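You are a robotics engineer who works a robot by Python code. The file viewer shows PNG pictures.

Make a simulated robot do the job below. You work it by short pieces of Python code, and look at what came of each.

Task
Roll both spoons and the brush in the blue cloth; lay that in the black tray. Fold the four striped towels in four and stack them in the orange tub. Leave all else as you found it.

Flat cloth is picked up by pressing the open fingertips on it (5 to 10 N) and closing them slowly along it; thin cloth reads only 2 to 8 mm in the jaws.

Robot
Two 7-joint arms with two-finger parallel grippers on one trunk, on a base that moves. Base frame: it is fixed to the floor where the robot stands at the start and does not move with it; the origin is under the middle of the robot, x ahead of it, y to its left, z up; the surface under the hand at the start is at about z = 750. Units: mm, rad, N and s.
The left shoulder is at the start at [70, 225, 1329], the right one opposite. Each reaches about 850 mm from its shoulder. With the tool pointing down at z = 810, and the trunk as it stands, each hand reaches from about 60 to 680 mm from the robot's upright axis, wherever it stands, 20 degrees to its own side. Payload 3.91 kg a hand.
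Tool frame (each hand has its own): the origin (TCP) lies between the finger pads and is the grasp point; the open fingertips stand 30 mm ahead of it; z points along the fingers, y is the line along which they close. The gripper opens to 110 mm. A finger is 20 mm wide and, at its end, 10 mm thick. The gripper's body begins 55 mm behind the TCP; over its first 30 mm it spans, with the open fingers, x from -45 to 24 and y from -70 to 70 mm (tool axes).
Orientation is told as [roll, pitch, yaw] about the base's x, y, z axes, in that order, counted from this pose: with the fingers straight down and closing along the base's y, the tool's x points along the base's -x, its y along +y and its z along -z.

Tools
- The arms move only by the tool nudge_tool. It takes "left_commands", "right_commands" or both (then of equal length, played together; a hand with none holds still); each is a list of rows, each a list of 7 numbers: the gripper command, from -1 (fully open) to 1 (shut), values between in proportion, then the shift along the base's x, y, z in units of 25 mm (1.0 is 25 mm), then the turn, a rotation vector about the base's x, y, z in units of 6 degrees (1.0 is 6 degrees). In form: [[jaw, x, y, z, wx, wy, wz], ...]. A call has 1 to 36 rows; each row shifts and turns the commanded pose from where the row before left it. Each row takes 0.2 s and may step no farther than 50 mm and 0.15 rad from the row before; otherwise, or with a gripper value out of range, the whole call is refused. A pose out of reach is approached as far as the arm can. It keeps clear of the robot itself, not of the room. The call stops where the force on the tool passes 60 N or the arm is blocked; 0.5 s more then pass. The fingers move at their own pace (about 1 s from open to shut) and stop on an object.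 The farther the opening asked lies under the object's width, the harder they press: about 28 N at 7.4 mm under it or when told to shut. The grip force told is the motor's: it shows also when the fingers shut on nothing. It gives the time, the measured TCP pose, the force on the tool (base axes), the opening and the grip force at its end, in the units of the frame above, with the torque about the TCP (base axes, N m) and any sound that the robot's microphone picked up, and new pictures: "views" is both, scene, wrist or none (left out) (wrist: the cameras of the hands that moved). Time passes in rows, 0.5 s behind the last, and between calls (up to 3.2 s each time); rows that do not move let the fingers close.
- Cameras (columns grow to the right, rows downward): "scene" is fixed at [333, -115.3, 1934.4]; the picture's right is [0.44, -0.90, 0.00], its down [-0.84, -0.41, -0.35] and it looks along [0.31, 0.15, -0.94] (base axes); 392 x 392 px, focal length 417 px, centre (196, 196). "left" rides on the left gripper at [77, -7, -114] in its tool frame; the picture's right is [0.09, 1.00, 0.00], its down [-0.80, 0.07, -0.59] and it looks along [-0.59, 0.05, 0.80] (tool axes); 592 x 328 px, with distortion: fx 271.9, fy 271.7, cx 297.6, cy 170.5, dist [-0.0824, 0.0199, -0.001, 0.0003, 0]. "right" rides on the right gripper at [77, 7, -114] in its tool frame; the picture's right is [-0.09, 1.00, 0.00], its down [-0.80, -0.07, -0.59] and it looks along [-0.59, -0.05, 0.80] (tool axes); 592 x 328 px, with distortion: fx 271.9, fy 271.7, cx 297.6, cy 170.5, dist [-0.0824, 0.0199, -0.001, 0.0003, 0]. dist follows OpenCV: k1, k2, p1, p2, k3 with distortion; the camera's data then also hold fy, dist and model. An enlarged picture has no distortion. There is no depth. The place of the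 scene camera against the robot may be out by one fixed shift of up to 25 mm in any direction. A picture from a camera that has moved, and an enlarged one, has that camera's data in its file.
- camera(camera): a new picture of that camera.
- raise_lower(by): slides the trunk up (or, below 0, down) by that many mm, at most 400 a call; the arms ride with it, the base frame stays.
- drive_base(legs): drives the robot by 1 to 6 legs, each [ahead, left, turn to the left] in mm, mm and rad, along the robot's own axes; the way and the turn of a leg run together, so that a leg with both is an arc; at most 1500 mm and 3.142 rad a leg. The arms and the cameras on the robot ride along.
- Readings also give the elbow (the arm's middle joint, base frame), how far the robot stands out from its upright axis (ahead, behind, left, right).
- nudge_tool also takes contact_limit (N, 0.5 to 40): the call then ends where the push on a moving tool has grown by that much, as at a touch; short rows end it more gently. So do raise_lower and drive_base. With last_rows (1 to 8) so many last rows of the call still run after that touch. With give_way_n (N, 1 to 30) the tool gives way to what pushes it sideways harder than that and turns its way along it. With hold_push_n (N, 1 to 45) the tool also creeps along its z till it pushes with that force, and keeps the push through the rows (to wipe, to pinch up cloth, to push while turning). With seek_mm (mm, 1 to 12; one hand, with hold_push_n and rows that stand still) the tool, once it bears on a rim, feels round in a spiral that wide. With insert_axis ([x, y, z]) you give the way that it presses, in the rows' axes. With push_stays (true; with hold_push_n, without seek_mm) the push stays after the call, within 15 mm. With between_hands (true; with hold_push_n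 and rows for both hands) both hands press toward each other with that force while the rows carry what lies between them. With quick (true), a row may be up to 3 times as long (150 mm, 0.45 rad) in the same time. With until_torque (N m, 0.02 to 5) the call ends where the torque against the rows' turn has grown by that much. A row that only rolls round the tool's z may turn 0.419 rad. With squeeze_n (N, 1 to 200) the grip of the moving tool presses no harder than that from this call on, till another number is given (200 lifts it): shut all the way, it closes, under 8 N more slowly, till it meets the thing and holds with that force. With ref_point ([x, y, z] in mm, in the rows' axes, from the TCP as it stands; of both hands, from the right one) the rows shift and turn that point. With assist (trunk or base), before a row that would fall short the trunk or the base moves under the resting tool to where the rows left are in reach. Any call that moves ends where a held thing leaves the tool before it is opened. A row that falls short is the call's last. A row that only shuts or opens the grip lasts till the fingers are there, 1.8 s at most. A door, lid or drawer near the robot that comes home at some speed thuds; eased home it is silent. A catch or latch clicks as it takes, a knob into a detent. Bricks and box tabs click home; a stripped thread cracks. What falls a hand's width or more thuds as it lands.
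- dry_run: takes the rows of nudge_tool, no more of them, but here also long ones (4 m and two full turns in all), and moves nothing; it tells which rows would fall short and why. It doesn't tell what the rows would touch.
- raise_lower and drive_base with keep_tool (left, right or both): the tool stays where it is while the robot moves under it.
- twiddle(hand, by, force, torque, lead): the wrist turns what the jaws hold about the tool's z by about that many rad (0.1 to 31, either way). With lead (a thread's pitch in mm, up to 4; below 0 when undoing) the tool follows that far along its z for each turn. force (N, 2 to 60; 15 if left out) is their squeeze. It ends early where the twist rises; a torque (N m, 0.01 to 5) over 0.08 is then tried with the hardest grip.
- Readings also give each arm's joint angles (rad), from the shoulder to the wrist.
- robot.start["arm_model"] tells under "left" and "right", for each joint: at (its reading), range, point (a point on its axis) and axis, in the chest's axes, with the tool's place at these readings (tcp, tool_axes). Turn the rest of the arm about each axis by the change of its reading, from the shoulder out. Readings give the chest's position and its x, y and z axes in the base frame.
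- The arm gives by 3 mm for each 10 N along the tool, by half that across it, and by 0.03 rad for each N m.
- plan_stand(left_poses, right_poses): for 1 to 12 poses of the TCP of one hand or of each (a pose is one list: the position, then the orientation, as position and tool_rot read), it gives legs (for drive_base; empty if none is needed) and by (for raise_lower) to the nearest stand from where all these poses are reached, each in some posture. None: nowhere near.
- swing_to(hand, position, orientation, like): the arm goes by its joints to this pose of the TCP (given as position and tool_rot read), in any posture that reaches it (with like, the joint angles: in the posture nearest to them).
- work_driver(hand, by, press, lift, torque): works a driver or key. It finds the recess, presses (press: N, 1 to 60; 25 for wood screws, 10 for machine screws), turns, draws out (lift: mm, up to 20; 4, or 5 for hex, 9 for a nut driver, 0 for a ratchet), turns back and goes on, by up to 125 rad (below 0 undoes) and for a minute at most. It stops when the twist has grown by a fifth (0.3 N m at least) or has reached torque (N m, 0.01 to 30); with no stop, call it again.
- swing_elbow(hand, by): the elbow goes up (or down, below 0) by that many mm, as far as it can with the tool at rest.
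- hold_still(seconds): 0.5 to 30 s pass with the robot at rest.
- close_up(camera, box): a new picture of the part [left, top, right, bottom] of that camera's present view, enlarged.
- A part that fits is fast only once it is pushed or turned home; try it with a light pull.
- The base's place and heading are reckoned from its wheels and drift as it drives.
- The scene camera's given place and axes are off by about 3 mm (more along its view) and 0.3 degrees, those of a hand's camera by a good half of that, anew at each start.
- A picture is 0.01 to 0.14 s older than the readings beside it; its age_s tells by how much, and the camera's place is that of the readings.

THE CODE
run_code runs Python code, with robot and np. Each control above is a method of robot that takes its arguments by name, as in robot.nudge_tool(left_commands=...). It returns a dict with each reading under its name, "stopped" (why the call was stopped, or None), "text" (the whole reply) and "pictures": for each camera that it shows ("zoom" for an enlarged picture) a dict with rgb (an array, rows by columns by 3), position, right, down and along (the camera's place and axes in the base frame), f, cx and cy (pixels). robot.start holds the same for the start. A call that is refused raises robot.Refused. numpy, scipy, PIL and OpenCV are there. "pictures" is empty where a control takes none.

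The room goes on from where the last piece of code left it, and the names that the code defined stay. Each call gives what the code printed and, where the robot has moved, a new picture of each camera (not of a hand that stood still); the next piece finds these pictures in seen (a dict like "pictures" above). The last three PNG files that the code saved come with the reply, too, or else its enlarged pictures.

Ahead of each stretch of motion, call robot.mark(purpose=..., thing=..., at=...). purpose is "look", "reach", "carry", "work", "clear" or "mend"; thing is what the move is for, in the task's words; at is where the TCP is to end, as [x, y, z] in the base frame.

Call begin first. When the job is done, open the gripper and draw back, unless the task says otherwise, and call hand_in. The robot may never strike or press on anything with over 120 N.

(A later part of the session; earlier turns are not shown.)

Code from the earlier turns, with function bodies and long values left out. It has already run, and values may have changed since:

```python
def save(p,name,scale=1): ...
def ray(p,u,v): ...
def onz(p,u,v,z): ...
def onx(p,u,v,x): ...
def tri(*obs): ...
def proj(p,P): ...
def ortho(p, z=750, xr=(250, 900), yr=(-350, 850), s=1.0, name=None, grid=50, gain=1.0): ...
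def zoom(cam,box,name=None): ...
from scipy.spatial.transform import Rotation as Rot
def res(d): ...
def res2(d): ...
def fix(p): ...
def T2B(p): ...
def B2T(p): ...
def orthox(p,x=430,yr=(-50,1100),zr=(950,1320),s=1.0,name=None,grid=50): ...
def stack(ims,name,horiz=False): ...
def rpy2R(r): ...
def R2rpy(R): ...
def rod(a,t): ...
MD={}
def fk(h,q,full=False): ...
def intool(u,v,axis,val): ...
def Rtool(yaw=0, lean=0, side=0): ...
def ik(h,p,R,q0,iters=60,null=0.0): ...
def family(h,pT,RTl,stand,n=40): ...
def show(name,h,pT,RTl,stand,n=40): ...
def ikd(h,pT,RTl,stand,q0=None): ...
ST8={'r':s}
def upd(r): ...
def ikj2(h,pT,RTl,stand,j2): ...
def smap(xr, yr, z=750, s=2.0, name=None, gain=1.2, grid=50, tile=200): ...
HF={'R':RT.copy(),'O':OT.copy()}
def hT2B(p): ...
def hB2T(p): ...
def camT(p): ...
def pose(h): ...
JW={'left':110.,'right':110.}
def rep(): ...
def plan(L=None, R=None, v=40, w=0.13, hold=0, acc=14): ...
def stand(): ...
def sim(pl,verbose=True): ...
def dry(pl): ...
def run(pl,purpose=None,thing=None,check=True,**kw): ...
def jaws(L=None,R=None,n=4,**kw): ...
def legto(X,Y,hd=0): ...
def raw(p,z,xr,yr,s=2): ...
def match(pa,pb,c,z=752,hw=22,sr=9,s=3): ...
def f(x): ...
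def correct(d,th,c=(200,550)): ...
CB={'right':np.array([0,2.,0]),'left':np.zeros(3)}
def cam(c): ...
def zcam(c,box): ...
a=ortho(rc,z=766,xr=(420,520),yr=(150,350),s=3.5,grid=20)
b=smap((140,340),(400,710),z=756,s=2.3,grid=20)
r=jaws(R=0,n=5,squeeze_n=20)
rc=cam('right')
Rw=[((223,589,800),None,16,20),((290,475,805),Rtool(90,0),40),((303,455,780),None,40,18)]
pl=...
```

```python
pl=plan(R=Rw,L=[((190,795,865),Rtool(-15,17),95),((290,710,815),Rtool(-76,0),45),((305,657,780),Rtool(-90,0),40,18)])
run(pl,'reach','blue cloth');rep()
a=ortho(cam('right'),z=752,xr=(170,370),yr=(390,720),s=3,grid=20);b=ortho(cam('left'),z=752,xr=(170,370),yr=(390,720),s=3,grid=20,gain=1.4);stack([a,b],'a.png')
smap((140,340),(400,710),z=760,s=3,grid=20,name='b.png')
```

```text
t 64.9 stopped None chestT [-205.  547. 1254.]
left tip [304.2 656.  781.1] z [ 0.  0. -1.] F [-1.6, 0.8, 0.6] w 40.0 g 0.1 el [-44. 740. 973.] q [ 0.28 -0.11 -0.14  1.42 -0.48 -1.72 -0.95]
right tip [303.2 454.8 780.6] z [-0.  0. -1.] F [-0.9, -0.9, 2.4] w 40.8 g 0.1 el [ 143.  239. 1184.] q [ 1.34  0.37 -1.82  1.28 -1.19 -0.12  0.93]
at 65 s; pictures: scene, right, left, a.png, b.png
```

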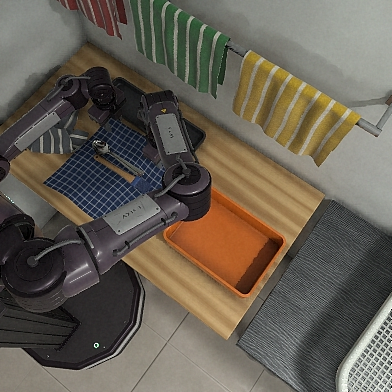

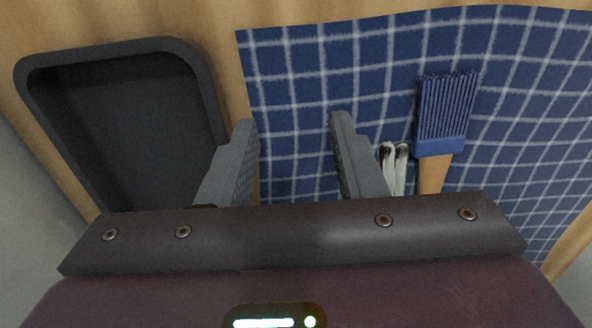

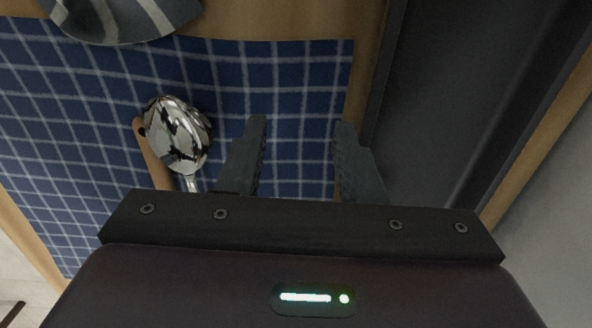

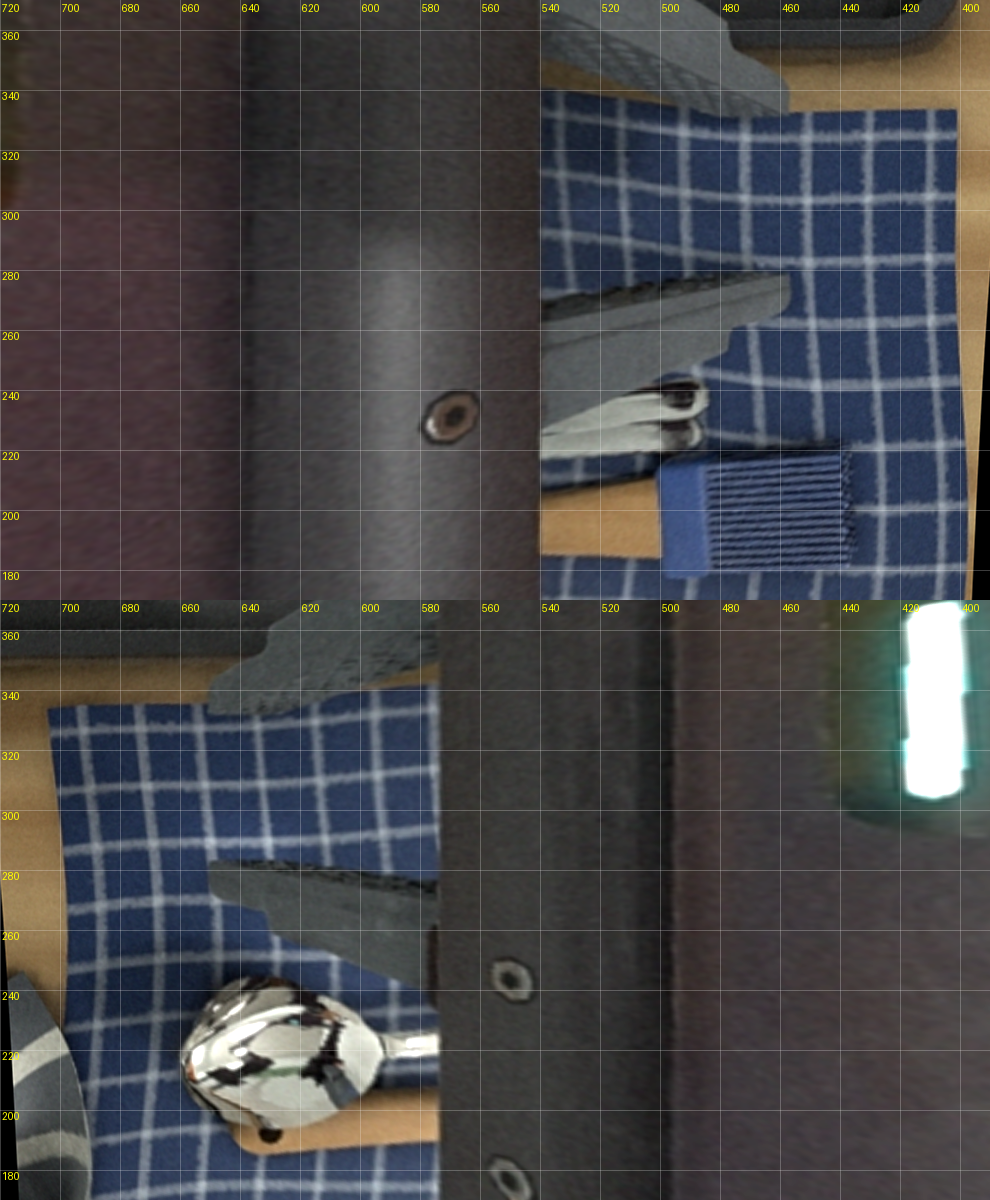

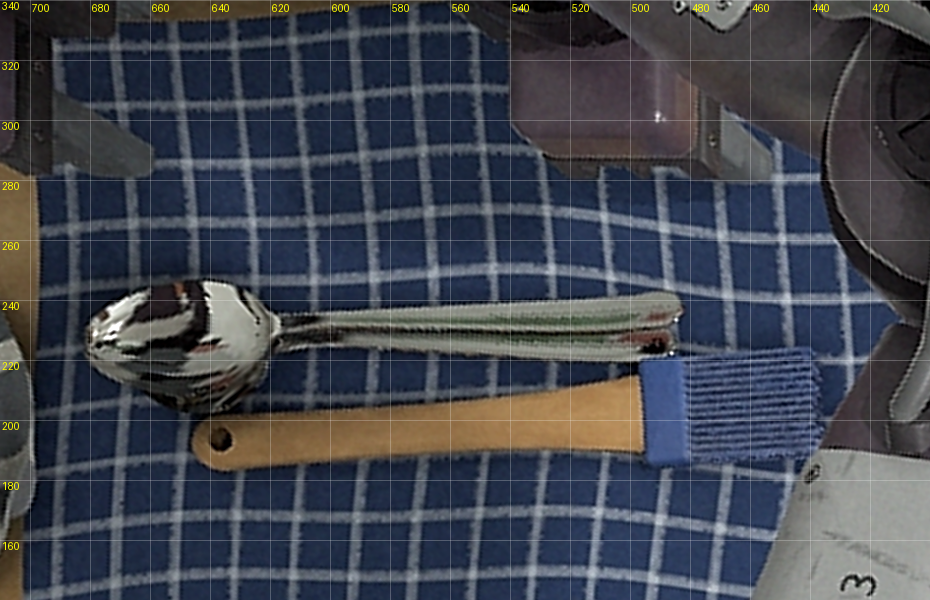

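```python
CB['left']=np.array([0,-1.7,0])
pl=plan(R=[((303,455,753),None,40,12)],L=[((304.5,657,753),None,40,12)])
run(pl,'reach','blue cloth')
def pinch(hs,F=7,n=8,pre=3,shift=None):
    a={}
    for h in hs:
        ws=np.r_[[JW[h]]*pre,np.linspace(JW[h],0,n+1)[1:],0,0]
        rows=[[float(1-x/55),0,0,0,0,0,0] for x in ws]
        if shift and h in shift:
            d=HF['R']@np.array(shift[h],float)/25/n
            for i in range(pre,pre+n):rows[i][1:4]=d.tolist()
        a[h+'_commands']=rows;JW[h]=0
    return upd(robot.nudge_tool(**a,hold_push_n=F,squeeze_n=200))
r=pinch(['left','right']);rep()
save(zoom('right',[180,40,420,200]),'a.png',1.4);save(zoom('left',[180,40,420,200]),'b.png',1.4)
```

```text
t 74.2 stopped None chestT [-207.  547. 1254.]
left tip [305.1 657.6 751.7] z [ 0. -0. -1.] F [-2.6, 0.5, 9.0] w 2.4 g 3.6 el [-40. 749. 973.] q [ 0.29 -0.08 -0.16  1.33 -0.47 -1.62 -0.94]
right tip [303.  456.5 751.2] z [-0.  0. -1.] F [-0.4, -0.3, 4.5] w 2.0 g 27.8 el [ 142.  252. 1167.] q [ 1.28  0.32 -1.83  1.19 -1.14 -0.12  0.89]
at 74 s; pictures: scene, right, left, a.png, b.png
```

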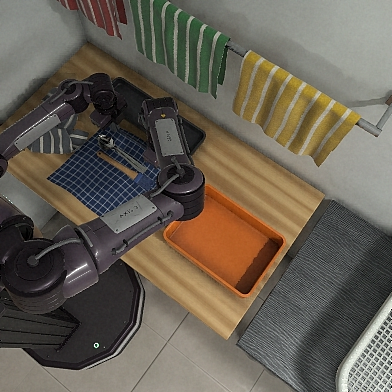

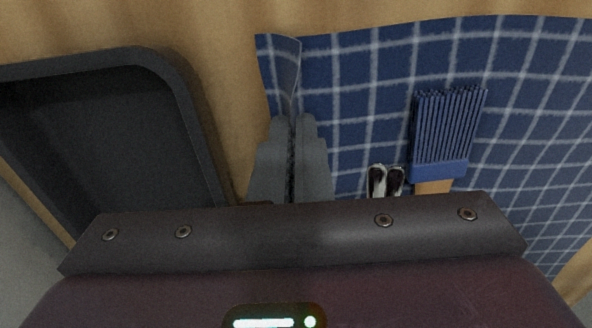

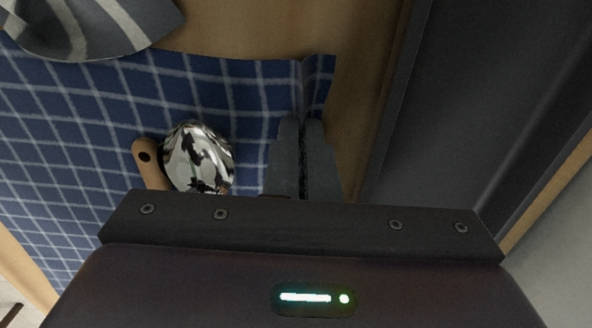

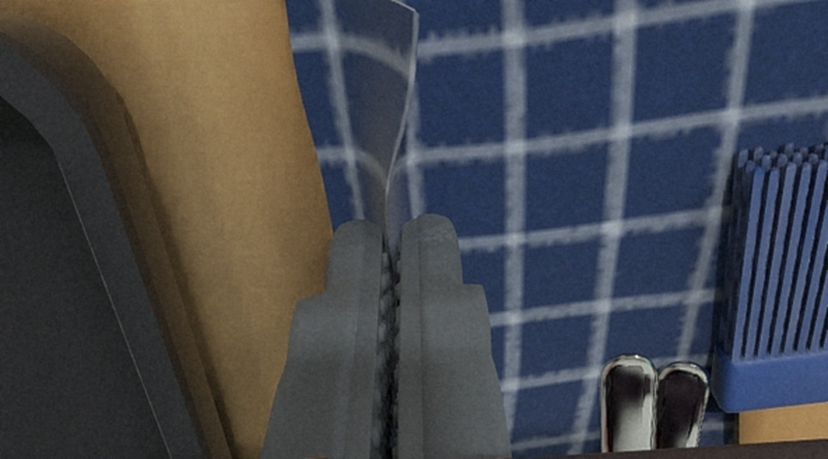

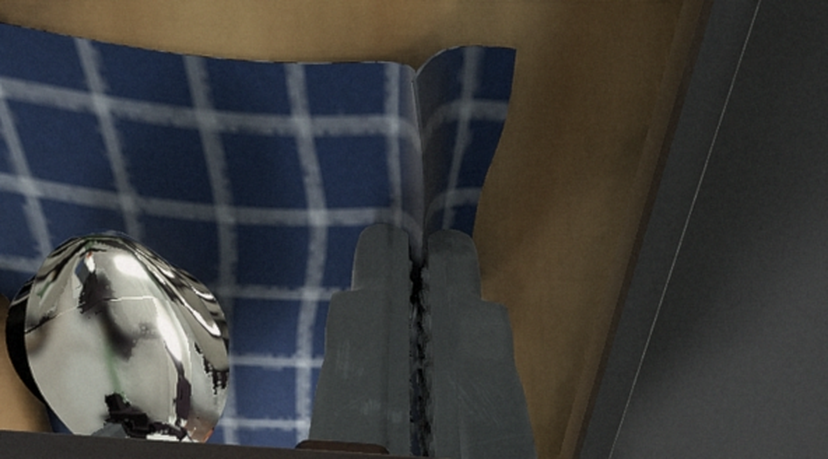

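```python
smap((20,360),(390,730),z=756,s=2.6,grid=20,name='a.png')
a=ortho(cam('right'),z=752,xr=(170,370),yr=(390,560),s=3,grid=20);b=ortho(cam('left'),z=752,xr=(170,370),yr=(560,730),s=3,grid=20,gain=1.4);stack([b,a],'b.png',True)
```

```text
at 74 s; pictures: a.png, b.png
```

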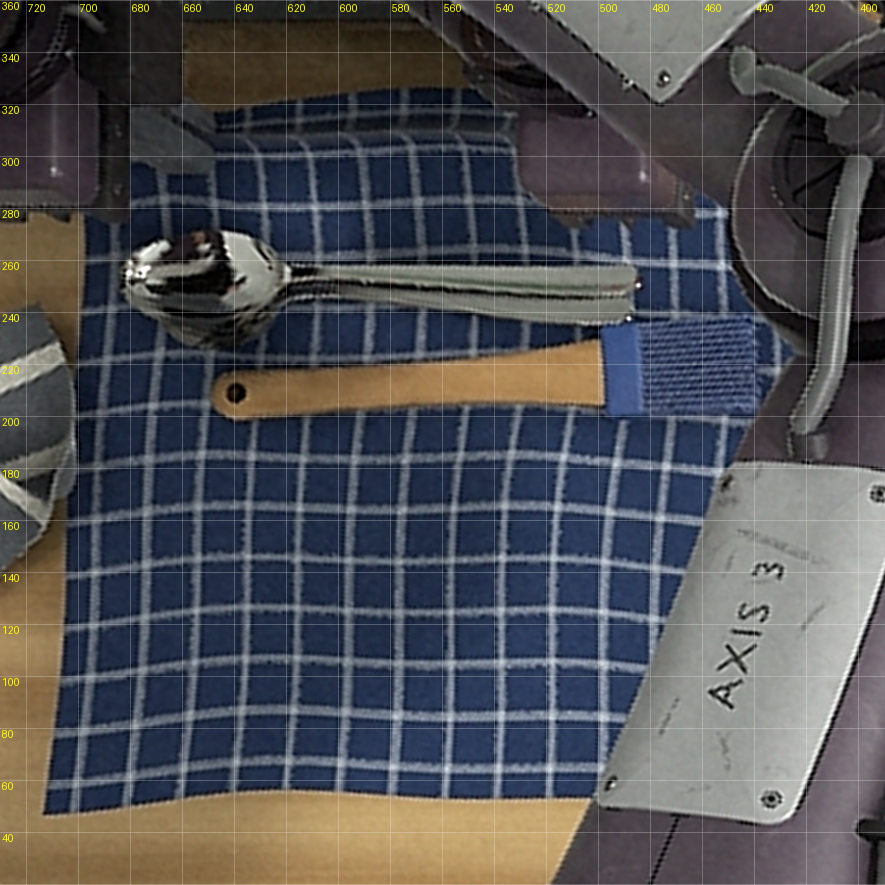

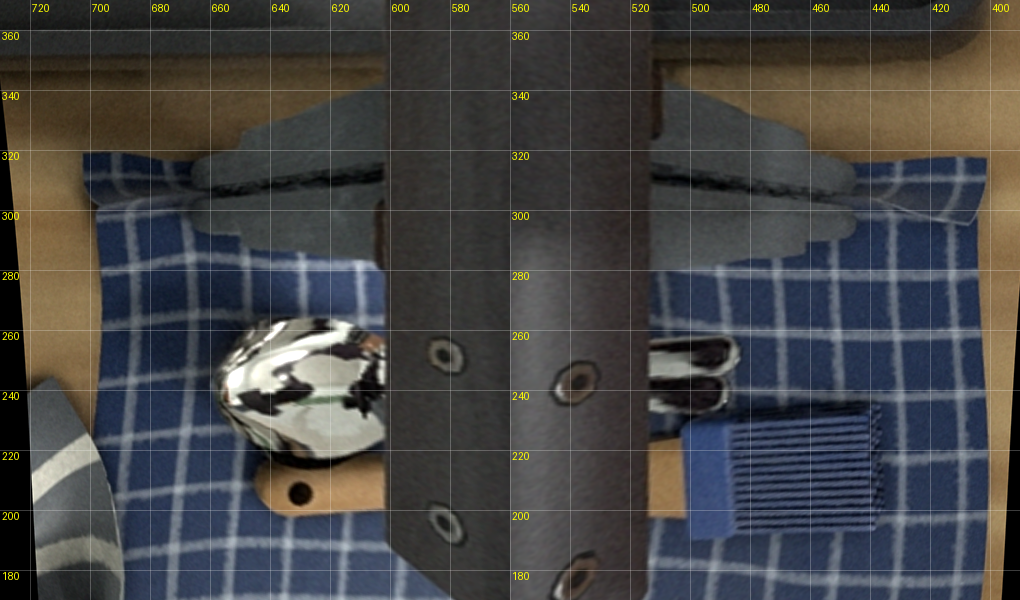

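```python
pl=plan(L=[((299,657,775),Rtool(-90,5),0),((276,657,793),Rtool(-90,18),0),((246,657,793),Rtool(-90,32),0),((222,657,785),Rtool(-90,45),0)],
        R=[((298,456,775),Rtool(90,5),0),((272,456,792),Rtool(90,18),0),((240,456,787),Rtool(90,32),0),((213,456,776),Rtool(90,45),0)],v=14,w=0.09)
sim(pl);run(pl,'work','blue cloth');rep()
smap((20,360),(390,730),z=760,s=2.6,grid=20,name='a.png')
save(zoom('right',[150,20,450,200]),'b.png',1.4);save(zoom('left',[150,20,450,200]),'c.png',1.4)
```

```text
left rows 11 maxerr 0.4 margin 0.32 elbowY 749.0 970.0 qend [ 0.5   0.76 -1.62  1.95  0.73 -1.09 -0.65]
right rows 11 maxerr 0.1 margin 0.22 elbowY 179.0 255.0 qend [ 1.33  0.46 -2.34  1.96 -0.38 -1.26  1.06]
STOP stopped in row 9 (left hand): the arm was blocked (forearm on something outside); the commanded pose is now the measured one
t 76.4 stopped stopped in row 9 (left hand): the arm was blocked (forearm on something outside); the commanded pose is now the measured one chestT [-206.  546. 1254.]
left tip [252.3 652.2 790.3] z [ 0.48  0.   -0.88] F [1.2, 1.2, -0.7] w 2.4 g 3.5 el [-114.  903.  984.] q [ 0.06  0.48 -0.7   1.92 -0.2  -1.27 -0.57]
right tip [247.4 454.5 786.6] z [ 0.48  0.   -0.88] F [-0.7, -0.4, 0.8] w 2.0 g 27.9 el [ 113.  178. 1173.] q [ 1.28  0.58 -1.96  1.88 -0.89 -0.86  1.14]
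at 77 s; pictures: scene, right, left, a.png, b.png, c.png
```

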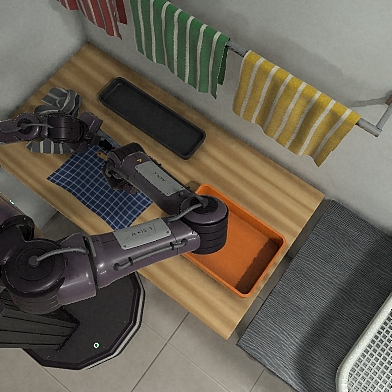

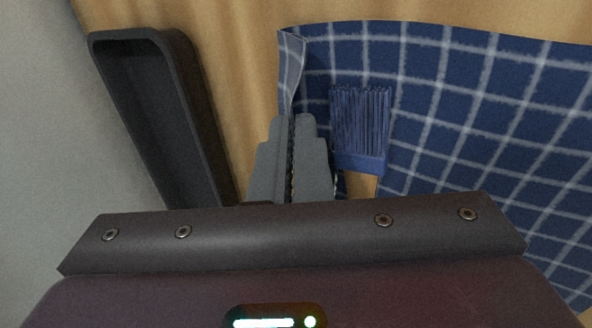

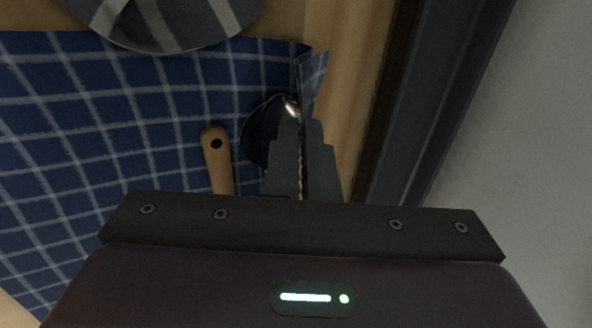

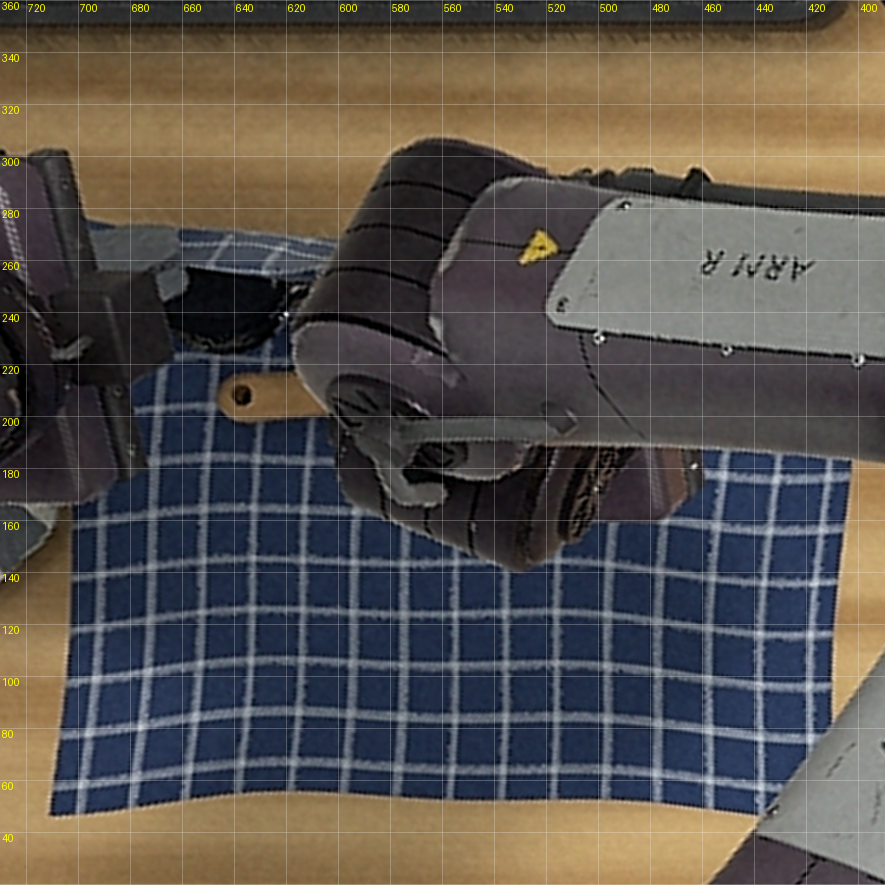

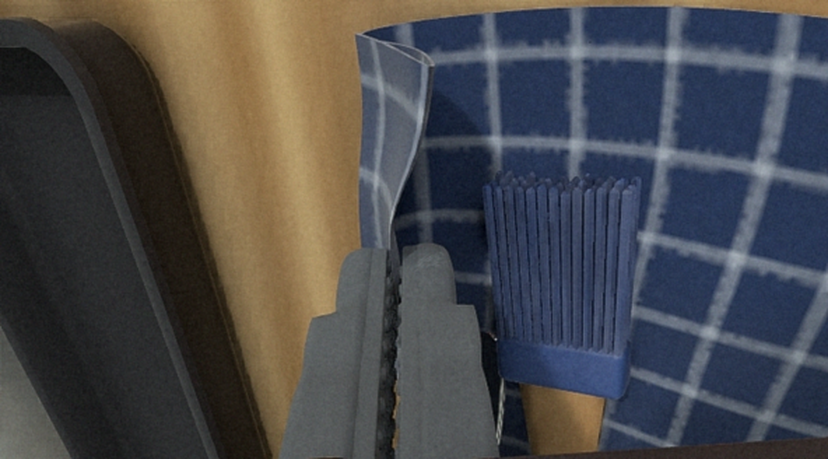

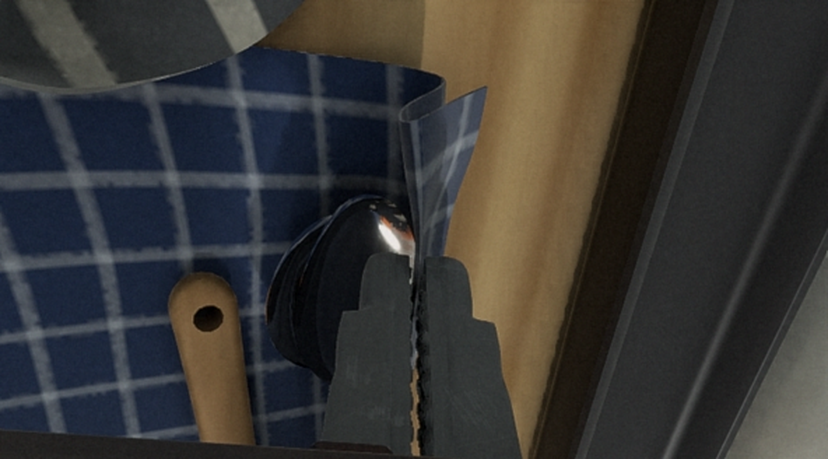

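```python
def swivel(h,q,steps=30,sign=1,dq=0.06):
    p,Rr=fk(h,q);out=[];lo,hi=MD[h]['rng'].T;prev=None
    for i in range(steps):
        pp,RR,P,Ax=fk(h,q,True);J=np.r_[np.cross(Ax,pp-P).T/300,Ax.T];n=np.linalg.svd(J)[2][-1]
        if prev is None:
            if (fk(h,q+1e-3*n,True)[2][3][2]-P[3][2])*sign<0:n=-n
        elif n@prev<0:n=-n
        prev=n;q2=q+dq*n
        if (q2<lo).any() or (q2>hi).any():break
        q,_,_=ik(h,p,Rr,q2);out.append(q)
    return out
c,ax=stand();q=np.array(ST8['r']['left_joint angles'])
def el(h,q):
    c,ax=stand();return ax@fk(h,q,True)[2][3]+c
for qq in swivel('left',q,sign=-1)[::3]:print(qq.round(2),el('left',qq).round())
print(ST8['r']['text'])
```

```text
[ 0.05  0.48 -0.69  1.92 -0.16 -1.27 -0.61] [-118.  899.  983.]
[ 0.02  0.45 -0.68  1.93 -0.05 -1.28 -0.74] [-126.  891.  979.]
[-0.01  0.42 -0.67  1.93  0.07 -1.28 -0.88] [-133.  883.  975.]
[-0.03  0.38 -0.66  1.92  0.18 -1.27 -1.01] [-140.  873.  971.]
[-0.05  0.34 -0.66  1.92  0.29 -1.27 -1.14] [-146.  862.  967.]
[-0.07  0.3  -0.65  1.91  0.4  -1.26 -1.27] [-151.  850.  964.]
[-0.09  0.25 -0.63  1.91  0.51 -1.25 -1.41] [-157.  836.  961.]
[-0.11  0.2  -0.62  1.9   0.6  -1.23 -1.55] [-162.  820.  958.]
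[-0.13  0.14 -0.59  1.89  0.69 -1.21 -1.69] [-167.  802.  956.]
[-0.15  0.07 -0.56  1.88  0.77 -1.18 -1.82] [-173.  782.  955.]
time: 76.4
left_position: [750.3, 402.3, 816.7]
left_tool_rot: [0.496, 0.0, -1.771]
left_ft_force: [1.2, 1.2, -0.7]
left_torque: [-0.15, 0.07, -0.01]
left_gripper_width: 2.4
left_grip_force: 3.5
left_joint angles: [0.063, 0.485, -0.698, 1.923, -0.201, -1.272, -0.567]
left_elbow: [456.0, 719.0, 984.0]
right_position: [705.7, 209.5, 813.0]
right_tool_rot: [-0.497, -0.004, 1.368]
right_ft_force: [-0.7, -0.4, 0.8]
right_torque: [0.04, 0.09, -0.14]
right_gripper_width: 2.0
right_grip_force: 27.9
right_joint angles: [1.283, 0.583, -1.957, 1.881, -0.894, -0.859, 1.14]
right_elbow: [533.0, -37.0, 1173.0]
left joints allow a turn about the tool's z of: [4.538, -2.793]
right joints allow a turn about the tool's z of: [5.061, -4.538]
the left forearm leant on something, up to 43 N
trunk travel left (down, up): [-749.0, 191.0]
robot x, y, heading: [294.1, 393.9, -0.192]
stands out: [470.0, 260.0, 430.0, 450.0]
chest position: [293.6, 387.6, 1254.0]
chest axes: [[0.9829, -0.1841, -0.0031], [0.1841, 0.9829, 0.0012], [0.0028, -0.0017, 1.0]]
stops so far: 1
stopped in row 9 (left hand): the arm was blocked (forearm on something outside); the commanded pose is now the measured one
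at 77 s; pictures: none, as the robot has not moved
```

```python
def simq(h,q,wps,c=None,ax=None,step=12,verbose=True,tag=''):
    if c is None:c,ax=stand()
    if ax is None:ax=np.eye(3)
    c=np.array(c,float);lo,hi=MD[h]['rng'].T;out=[]
    for tip,Rr in wps:
        p0,R0_=fk(h,q);p1=ax.T@(np.array(tip)-30*Rr[:,2]-c);R1=ax.T@Rr;rv=Rot.from_matrix(R1@R0_.T).as_rotvec()
        n=int(max(np.linalg.norm(p1-p0)/step,np.linalg.norm(rv)/0.05,1))+1;E=0;ys=[];mg=9
        for i in range(1,n+1):
            q,ep,er=ik(h,p0+(p1-p0)*i/n,Rot.from_rotvec(rv*i/n).as_matrix()@R0_,q,iters=20);E=max(E,ep+300*er)
            e=ax@fk(h,q,True)[2][3]+c;ys.append(e[1]);mg=min(mg,np.minimum(q-lo,hi-q).min())
        out.append((E,mg,min(ys),max(ys)))
        if verbose:print(tag,h,np.round(tip),'err',round(E),'mg',round(mg,2),'elY',round(min(ys)),round(max(ys)),'el',e.round(),q.round(2))
    return q,out
qin=swivel('left',q,sign=-1)[27]
def seqs(sg,Y):
    return [((222,Y,785),Rtool(sg,38)),((170,Y,810),Rtool(sg,25)),((60,Y,752),Rtool(sg,0)),((100,Y,860),Rtool(sg,0)),((200,Y,900),Rtool(sg,0)),((330,Y,770),Rtool(sg,0)),((235,Y-10,755),Rtool(sg,0)),((330,Y+15,850),Rtool(sg,10)),((415,Y+15,760),Rtool(sg,20))]
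for dy in(0,-70):
    c2=c+[0,dy,0]
    qq,_,_=ik('left',*(lambda P,R_:(ax.T@(P-30*R_[:,2]-c2),ax.T@R_))(*pose('left')),qin)
    simq('left',qq,seqs(-90,657),c2,ax,tag=str(dy))
    qq,_,_=ik('right',*(lambda P,R_:(ax.T@(P-30*R_[:,2]-c2),ax.T@R_))(*pose('right')),np.array(ST8['r']['right_joint angles']))
    simq('right',qq,seqs(90,465),c2,ax,tag=str(dy))
```

```text
0 left [222 657 785] err 0 mg 0.46 elY 780 790 el [-235.  790.  968.] [-0.36  0.1  -0.54  1.97  0.66 -0.89 -1.75]
0 left [170 657 810] err 0 mg 0.23 elY 791 824 el [-189.  824.  962.] [-0.19  0.22 -0.78  2.08  1.24 -1.27 -2.05]
0 left [ 60 657 752] err 0 mg 0.0 elY 831 879 el [-149.  878.  973.] [-0.04  0.42 -1.04  1.98  1.44 -1.74 -1.95]
0 left [100 657 860] err 0 mg 0.0 elY 884 917 el [-139.  884.  975.] [-0.02  0.43 -0.79  2.24  0.71 -2.01 -1.41]
0 left [200 657 900] err 46 mg 0.0 elY 789 860 el [-135.  789.  954.] [-0.03  0.08 -0.38  2.07  0.14 -2.01 -1.31]
0 left [330 657 770] err 0 mg 0.02 elY 742 785 el [-20. 742. 983.] [ 0.37 -0.09 -0.26  1.27  0.11 -1.65 -1.42]
0 left [235 647 755] err 0 mg 0.31 elY 743 762 el [-105.  762.  957.] [ 0.07 -0.01 -0.37  1.61  0.14 -1.68 -1.36]
0 left [330 672 850] err 0 mg 0.28 elY 763 764 el [-43. 763. 972.] [ 0.28 -0.02 -0.3   1.62  0.12 -1.73 -1.41]
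0 left [415 672 760] err 0 mg 0.32 elY 753 763 el [-11. 753. 986.] [ 0.4  -0.06 -0.27  1.17  0.1  -1.23 -1.41]
0 right [222 465 785] err 0 mg 0.49 elY 179 187 el [ 115.  187. 1162.] [ 1.26  0.54 -2.08  1.95 -0.72 -1.12  1.13]
0 right [170 465 810] err 0 mg 0.2 elY 175 180 el [  98.  177. 1138.] [ 1.12  0.59 -1.76  2.06 -1.27 -0.96  1.41]
0 right [ 60 465 752] err 0 mg 0.17 elY 178 182 el [  84.  182. 1108.] [ 1.    0.57 -1.76  1.98 -1.29 -0.64  1.39]
0 right [100 465 860] err 0 mg 0.0 elY 180 182 el [ 119.  182. 1186.] [ 1.32  0.57 -1.7   2.14 -1.47 -0.32  1.59]
0 right [200 465 900] err 0 mg 0.0 elY 181 190 el [ 131.  190. 1226.] [ 1.47  0.54 -1.66  1.88 -1.47 -0.12  1.35]
0 right [330 465 770] err 0 mg 0.02 elY 192 274 el [ 148.  274. 1174.] [ 1.31  0.24 -1.82  1.05 -1.18 -0.07  0.84]
0 right [235 455 755] err 0 mg 0.29 elY 215 265 el [ 128.  215. 1163.] [ 1.26  0.45 -1.82  1.49 -1.16 -0.25  1.05]
0 right [330 480 850] err 0 mg 0.22 elY 216 236 el [ 147.  236. 1211.] [ 1.43  0.37 -1.75  1.42 -1.24 -0.25  1.04]
0 right [415 480 760] err 0 mg 0.26 elY 239 284 el [ 147.  284. 1165.] [ 1.28  0.21 -1.87  0.99 -0.88 -0.3   0.79]
-70 left [222 657 785] err 0 mg 0.32 elY 673 685 el [-271.  673.  983.] [-0.5  -0.08 -0.17  2.05  0.27 -0.88 -1.8 ]
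-70 left [170 657 810] err 0 mg 0.32 elY 676 725 el [-263.  725.  979.] [-0.46  0.1  -0.34  2.2   0.66 -1.24 -1.92]
-70 left [ 60 657 752] err 0 mg 0.32 elY 733 770 el [-264.  770.  987.] [-0.48  0.26 -0.44  2.12  0.76 -1.59 -1.85]
-70 left [100 657 860] err 0 mg 0.03 elY 779 818 el [-191.  818.  981.] [-0.22  0.43 -0.49  2.3   0.69 -1.98 -1.64]
-70 left [200 657 900] err 40 mg 0.0 elY 710 813 el [-154.  710.  954.] [-0.09  0.04 -0.17  2.12  0.06 -2.01 -1.46]
-70 left [330 657 770] err 0 mg 0.02 elY 691 709 el [-29. 691. 977.] [ 0.33 -0.04 -0.12  1.33  0.04 -1.66 -1.51]
-70 left [235 647 755] err 0 mg 0.32 elY 692 701 el [-121.  701.  955.] [ 0.02  0.   -0.18  1.67  0.06 -1.68 -1.47]
-70 left [330 672 850] err 0 mg 0.28 elY 701 701 el [-54. 701. 968.] [ 0.24 -0.   -0.11  1.66  0.04 -1.73 -1.52]
-70 left [415 672 760] err 0 mg 0.32 elY 697 701 el [-20. 697. 981.] [ 0.36 -0.02 -0.09  1.22  0.03 -1.24 -1.52]
-70 right [222 465 785] err 0 mg 0.42 elY 175 187 el [ 129.  187. 1132.] [ 1.16  0.3  -1.94  1.78 -1.04 -1.14  1.38]
-70 right [170 465 810] err 0 mg 0.01 elY 182 184 el [ 120.  184. 1115.] [ 1.08  0.31 -1.7   1.88 -1.46 -0.97  1.59]
-70 right [ 60 465 752] err 0 mg 0.01 elY 180 183 el [  95.  180. 1079.] [ 0.93  0.33 -1.67  1.82 -1.41 -0.66  1.49]
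-70 right [100 465 860] err 0 mg 0.0 elY 180 185 el [ 147.  185. 1186.] [ 1.35  0.31 -1.71  1.99 -1.47 -0.28  1.7 ]
-70 right [200 465 900] err 0 mg 0.0 elY 181 185 el [ 154.  185. 1226.] [ 1.48  0.31 -1.66  1.73 -1.47 -0.1   1.44]
-70 right [330 465 770] err 0 mg 0.02 elY 187 270 el [ 151.  270. 1173.] [ 1.32  0.02 -1.86  0.87 -1.18 -0.01  0.9 ]
-70 right [235 455 755] err 0 mg 0.29 elY 207 260 el [ 144.  207. 1160.] [ 1.27  0.23 -1.85  1.36 -1.17 -0.22  1.14]
-70 right [330 480 850] err 0 mg 0.22 elY 209 231 el [ 159.  231. 1213.] [ 1.45  0.15 -1.78  1.26 -1.24 -0.21  1.12]
-70 right [415 480 760] err 0 mg 0.25 elY 234 284 el [ 147.  284. 1163.] [ 1.28 -0.03 -1.93  0.79 -0.9  -0.23  0.87]
at 77 s; pictures: none, as the robot has not moved
```

```python
WALL=850
_sim=sim
def sim(pl,verbose=True):
    c,ax=stand();res={}
    for h,o in pl.items():
        q=np.array(ST8['r'][h+'_joint angles']);lo,hi=MD[h]['rng'].T;E=[];e=[];mg=[];wy=[]
        for P,Q in zip(o['P'],o['Q']):
            q,ep,er=ik(h,ax.T@(P-c),ax.T@Q.as_matrix(),q,iters=25);E.append(ep+300*er);J=fk(h,q,True)[2]@ax.T+c;e.append(J[3]);wy.append(J[4:,1].max());mg.append(np.minimum(q-lo,hi-q).min())
        e=np.array(e);res[h]=(max(E),e[:,1].max(),max(wy))
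        if verbose:print(h,'rows',len(o['rows']),'maxerr',round(max(E),1),'margin',round(min(mg),2),'elbowY',e[:,1].min().round(),e[:,1].max().round(),'elbowZmin',e[:,2].min().round(),'qend',q.round(2))
    return res
def run(pl,purpose=None,thing=None,check=True,wall=None,**kw):
    if check:
        res=sim(pl,False)
        if 'left' in res and (res['left'][1]>(wall or WALL) or res['left'][2]>905): raise RuntimeError(f'left arm too near the wall {res}')
        t=dry(pl)
        if 'every row is in reach' not in t: raise RuntimeError(t)
    if purpose: robot.mark(purpose=purpose,thing=thing,at=hT2B(list(pl.values())[-1]['end']).round().tolist())
    n=len(next(iter(pl.values()))['rows']);k=int(np.ceil(n/36));cuts=np.linspace(0,n,k+1).round().astype(int)
    for a,b in zip(cuts[:-1],cuts[1:]):
        r=upd(robot.nudge_tool(**{h+'_commands':o['rows'][a:b] for h,o in pl.items()},**kw))
        for h,o in pl.items():JW[h]=55*(1-o['rows'][b-1][0])
        for line in r['text'].split('\n'):
            if any(x in line for x in('sound','heard','short','thud','leant')):print(line)
        if r['stopped']:print('STOP',r['stopped']);break
    return r
robot.mark(purpose='mend',thing='blue cloth',at=ST8['r']['left_position'])
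r=upd(robot.swing_elbow(hand='left',by=-22));rep()
r=upd(robot.drive_base(legs=[[0,-75,0]],keep_tool='both'));rep();print(r['stands out'])
```

```text
t 77.6 stopped None chestT [-206.  547. 1253.]
left tip [252.5 652.8 790.9] z [ 0.47 -0.   -0.88] F [2.1, 2.3, -1.1] w 2.4 g 3.3 el [-146.  861.  966.] q [-0.06  0.34 -0.65  1.92  0.3  -1.27 -1.16]
right tip [247.3 455.1 786.8] z [ 0.48  0.   -0.88] F [-0.5, -0.5, 0.5] w 2.0 g 27.5 el [ 113.  178. 1173.] q [ 1.28  0.58 -1.96  1.88 -0.9  -0.86  1.14]
t 79.8 stopped None chestT [-205.  474. 1253.]
left tip [251.9 654.  790.9] z [ 0.48  0.   -0.88] F [0.8, 0.7, -0.6] w 2.4 g 3.7 el [-199.  763.  965.] q [-0.25  0.24 -0.27  1.99  0.03 -1.21 -1.25]
right tip [247.  456.6 786.8] z [ 0.48 -0.   -0.88] F [-1.9, -0.8, 0.9] w 2.0 g 28.0 el [ 134.  172. 1144.] q [ 1.2   0.34 -1.83  1.73 -1.09 -0.89  1.29]
[470.0, 260.0, 360.0, 370.0]
at 80 s; pictures: scene
```

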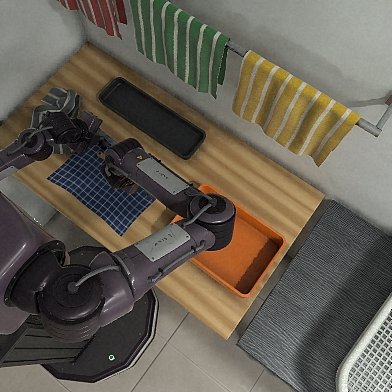

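```python
pl=plan(L=[((238,657,790),Rtool(-90,36),0),((220,657,784),Rtool(-90,44),0)],
        R=[((232,456,783),Rtool(90,36),0),((211,456,775),Rtool(90,44),0)],v=12,w=0.09)
sim(pl);run(pl,'work','blue cloth');rep()
save(zoom('right',[150,20,450,200]),'b.png',1.4);save(zoom('left',[150,20,450,200]),'c.png',1.4)
smap((20,360),(390,730),z=760,s=2.2,grid=20,name='a.png')
```

```text
left rows 5 maxerr 0.0 margin 0.46 elbowY 763.0 823.0 elbowZmin 964.0 qend [-0.43  0.46 -0.46  2.05  0.37 -0.78 -1.27]
right rows 5 maxerr 0.1 margin 0.39 elbowY 173.0 188.0 elbowZmin 1126.0 qend [ 1.15  0.28 -2.05  1.8  -0.9  -1.29  1.36]
t 81.6 stopped None chestT [-206.  473. 1253.]
left tip [220.4 656.7 783.9] z [ 0.69  0.   -0.72] F [1.2, 0.2, -1.0] w 2.4 g 3.5 el [-245.  822.  999.] q [-0.44  0.46 -0.46  2.06  0.38 -0.78 -1.28]
right tip [211.  455.9 775.3] z [ 0.69  0.   -0.72] F [-1.0, -1.0, 1.4] w 2.0 g 27.8 el [ 128.  185. 1124.] q [ 1.14  0.29 -2.04  1.82 -0.91 -1.3   1.36]
at 82 s; pictures: scene, right, left, b.png, c.png, a.png
```

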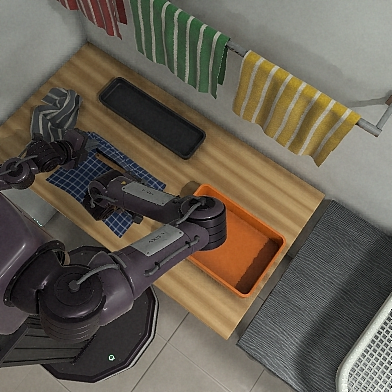

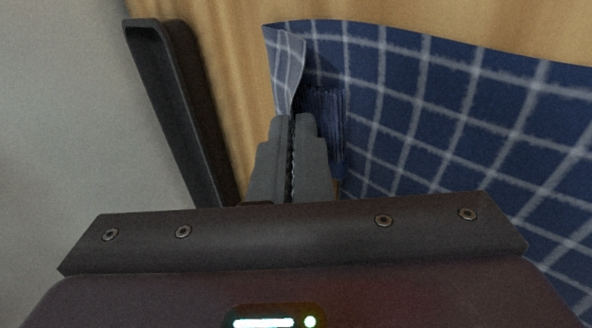

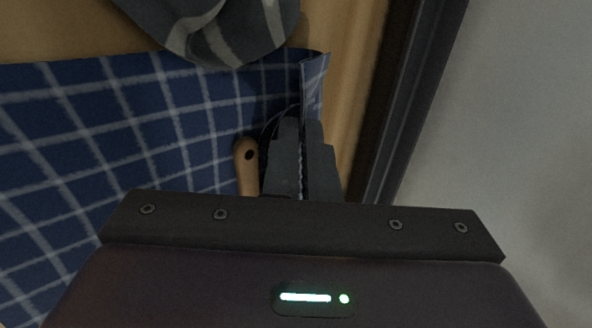

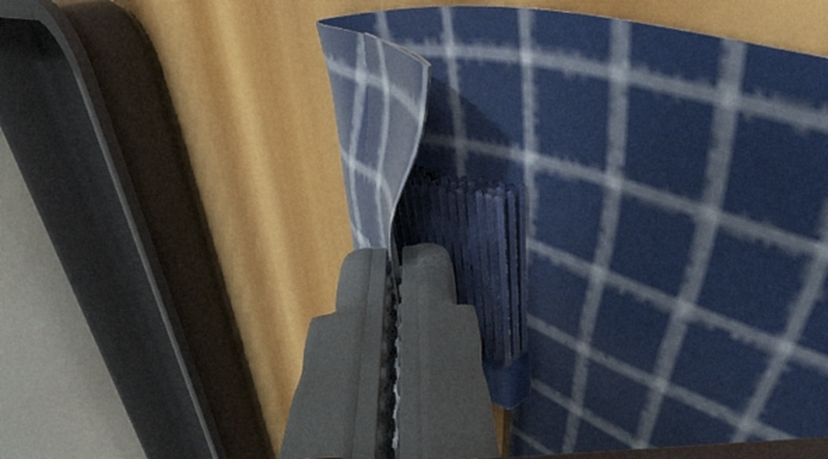

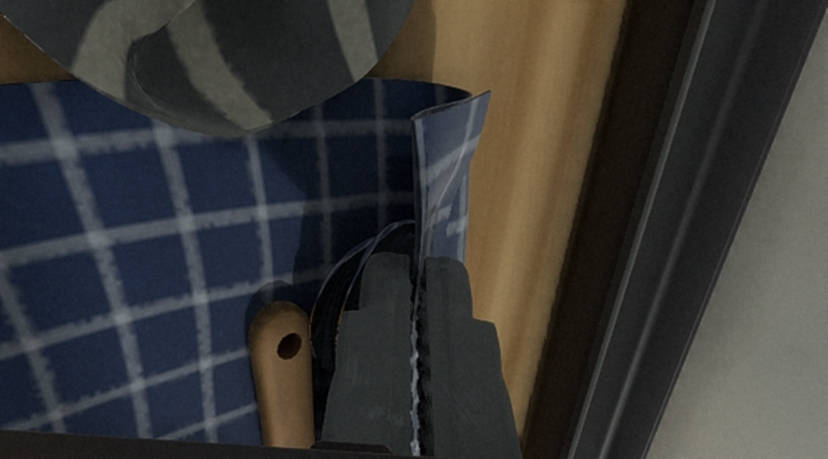

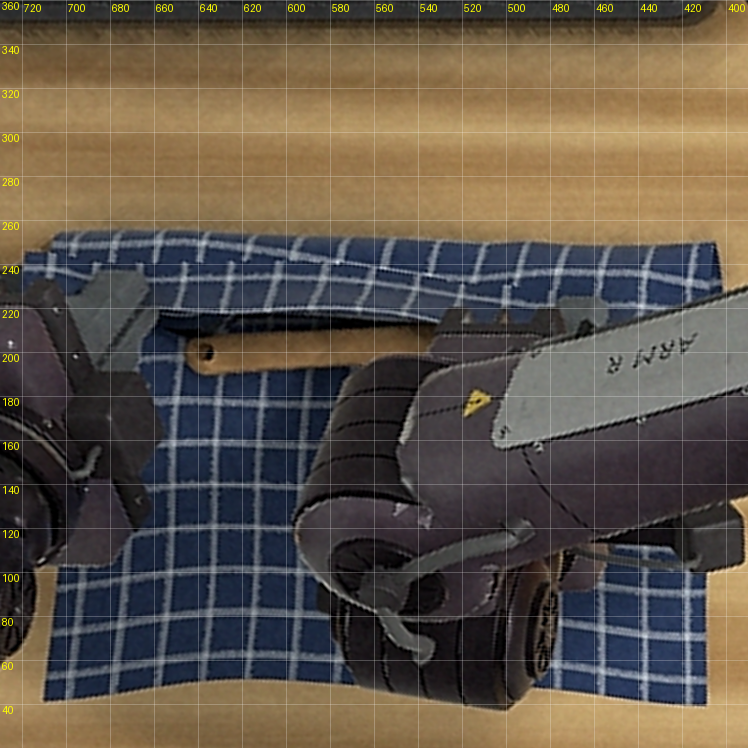

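```python
robot.mark(purpose='clear',thing='blue cloth',at=hT2B([170,456,810]).round().tolist())
jaws(L=13,R=13,n=2)
pl=plan(L=[((198,657,784),None,13,10),((140,657,800),Rtool(-90,30),25),((60,657,785),Rtool(-90,3),36),((54,657,775),Rtool(-90,0),36,12)],
        R=[((189,456,775),None,13,10),((135,457,797),Rtool(90,30),25),((53,460,785),Rtool(90,3),36),((47,460,775),Rtool(90,0),36,12)],v=30)
sim(pl);run(pl,'reach','blue cloth');rep()
a=ortho(cam('right'),z=752,xr=(0,280),yr=(390,560),s=3,grid=20);b=ortho(cam('left'),z=752,xr=(0,280),yr=(560,730),s=3,grid=20,gain=1.4);stack([b,a],'b.png',True)
smap((20,360),(390,730),z=760,s=2.4,grid=20,name='a.png')
```

```text
left rows 10 maxerr 0.3 margin 0.2 elbowY 738.0 833.0 elbowZmin 997.0 qend [-0.6   0.15 -0.21  2.24  0.06 -1.62 -1.39]
right rows 10 maxerr 0.3 margin 0.0 elbowY 155.0 308.0 elbowZmin 956.0 qend [-0.37 -0.18 -0.34  1.94 -1.32 -1.86  0.02]
t 86.7 stopped None chestT [-208.  473. 1253.]
left tip [ 53.3 656.2 775.1] z [ 0.  0. -1.] F [0.2, 1.1, 0.1] w 36.0 g 0.0 el [-299.  740. 1000.] q [-0.61  0.16 -0.22  2.25  0.08 -1.61 -1.4 ]
right tip [ 47.4 460.3 774.5] z [ 0.  0. -1.] F [1.0, 0.1, 2.2] w 36.4 g 0.0 el [-204.  207.  964.] q [-0.29  0.18 -0.68  2.04 -0.38 -1.72 -0.48]
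at 87 s; pictures: scene, right, left, b.png, a.png
```

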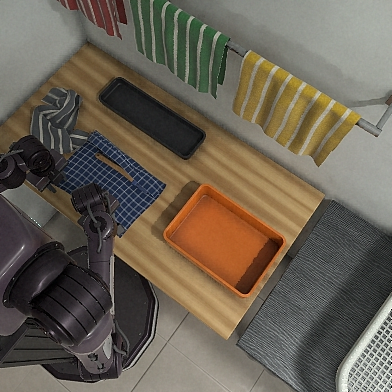

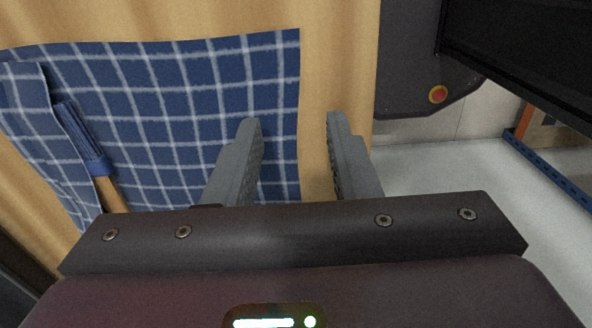

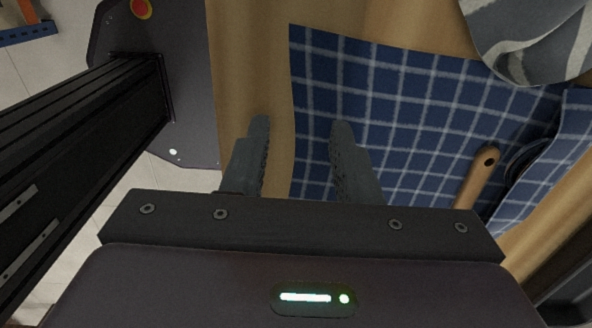

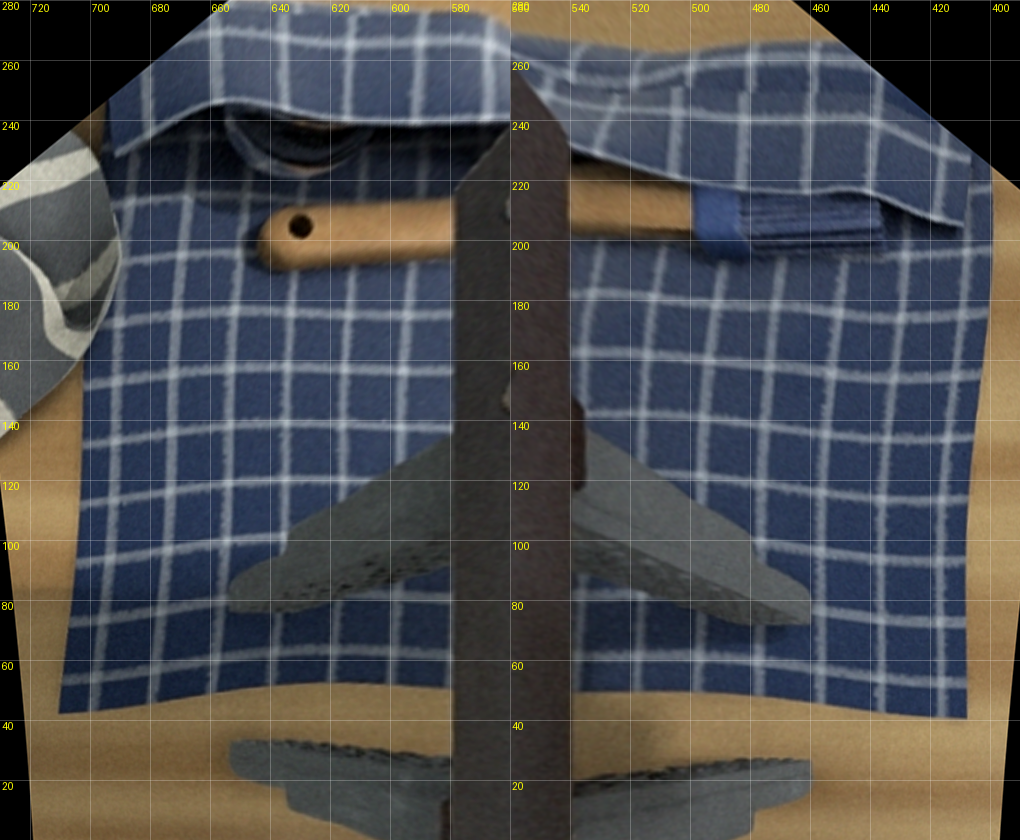

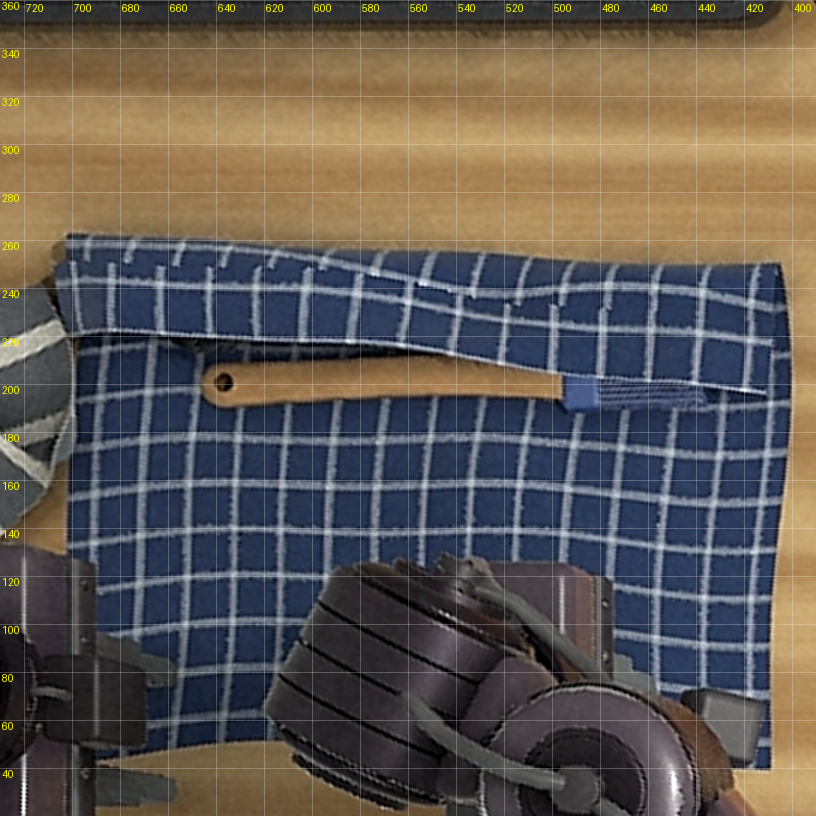

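```python
def pinch(hs,F=7,n=7,pre=2,shift=None):
    a={}
    for h in hs:
        w0=JW[h];ws=np.r_[[w0]*pre,np.linspace(w0,8,n+1)[1:],0,0,0]
        rows=[[float(1-x/55),0,0,0,0,0,0] for x in ws]
        if shift and h in shift:
            d=HF['R']@np.array(shift[h],float)/25/n
            for i in range(pre+1,pre+n+1):rows[i][1:4]=d.tolist()
        a[h+'_commands']=rows;JW[h]=0
    return upd(robot.nudge_tool(**a,hold_push_n=F,squeeze_n=200))
pl=plan(R=[((51,460,752),None,36,12)],L=[((55,657,752),None,36,12)])
run(pl,'reach','blue cloth')
r=pinch(['left','right'],shift={'left':(15,0,0),'right':(15,0,0)});rep()
save(zoom('right',[180,10,420,170]),'a.png',1.4);save(zoom('left',[180,10,420,170]),'b.png',1.4)
```

```text
t 90.6 stopped None chestT [-208.  473. 1253.]
left tip [ 69.9 656.9 752.1] z [ 0. -0. -1.] F [-2.1, -1.6, 6.6] w 8.0 g 19.7 el [-284.  729.  990.] q [-0.56  0.12 -0.2   2.14  0.07 -1.57 -1.43]
right tip [ 66.  460.4 751.5] z [ 0. -0. -1.] F [-0.8, 1.3, 4.3] w 2.4 g 3.1 el [-192.  213.  960.] q [-0.25  0.16 -0.66  1.95 -0.38 -1.66 -0.5 ]
at 91 s; pictures: scene, right, left, a.png, b.png
```

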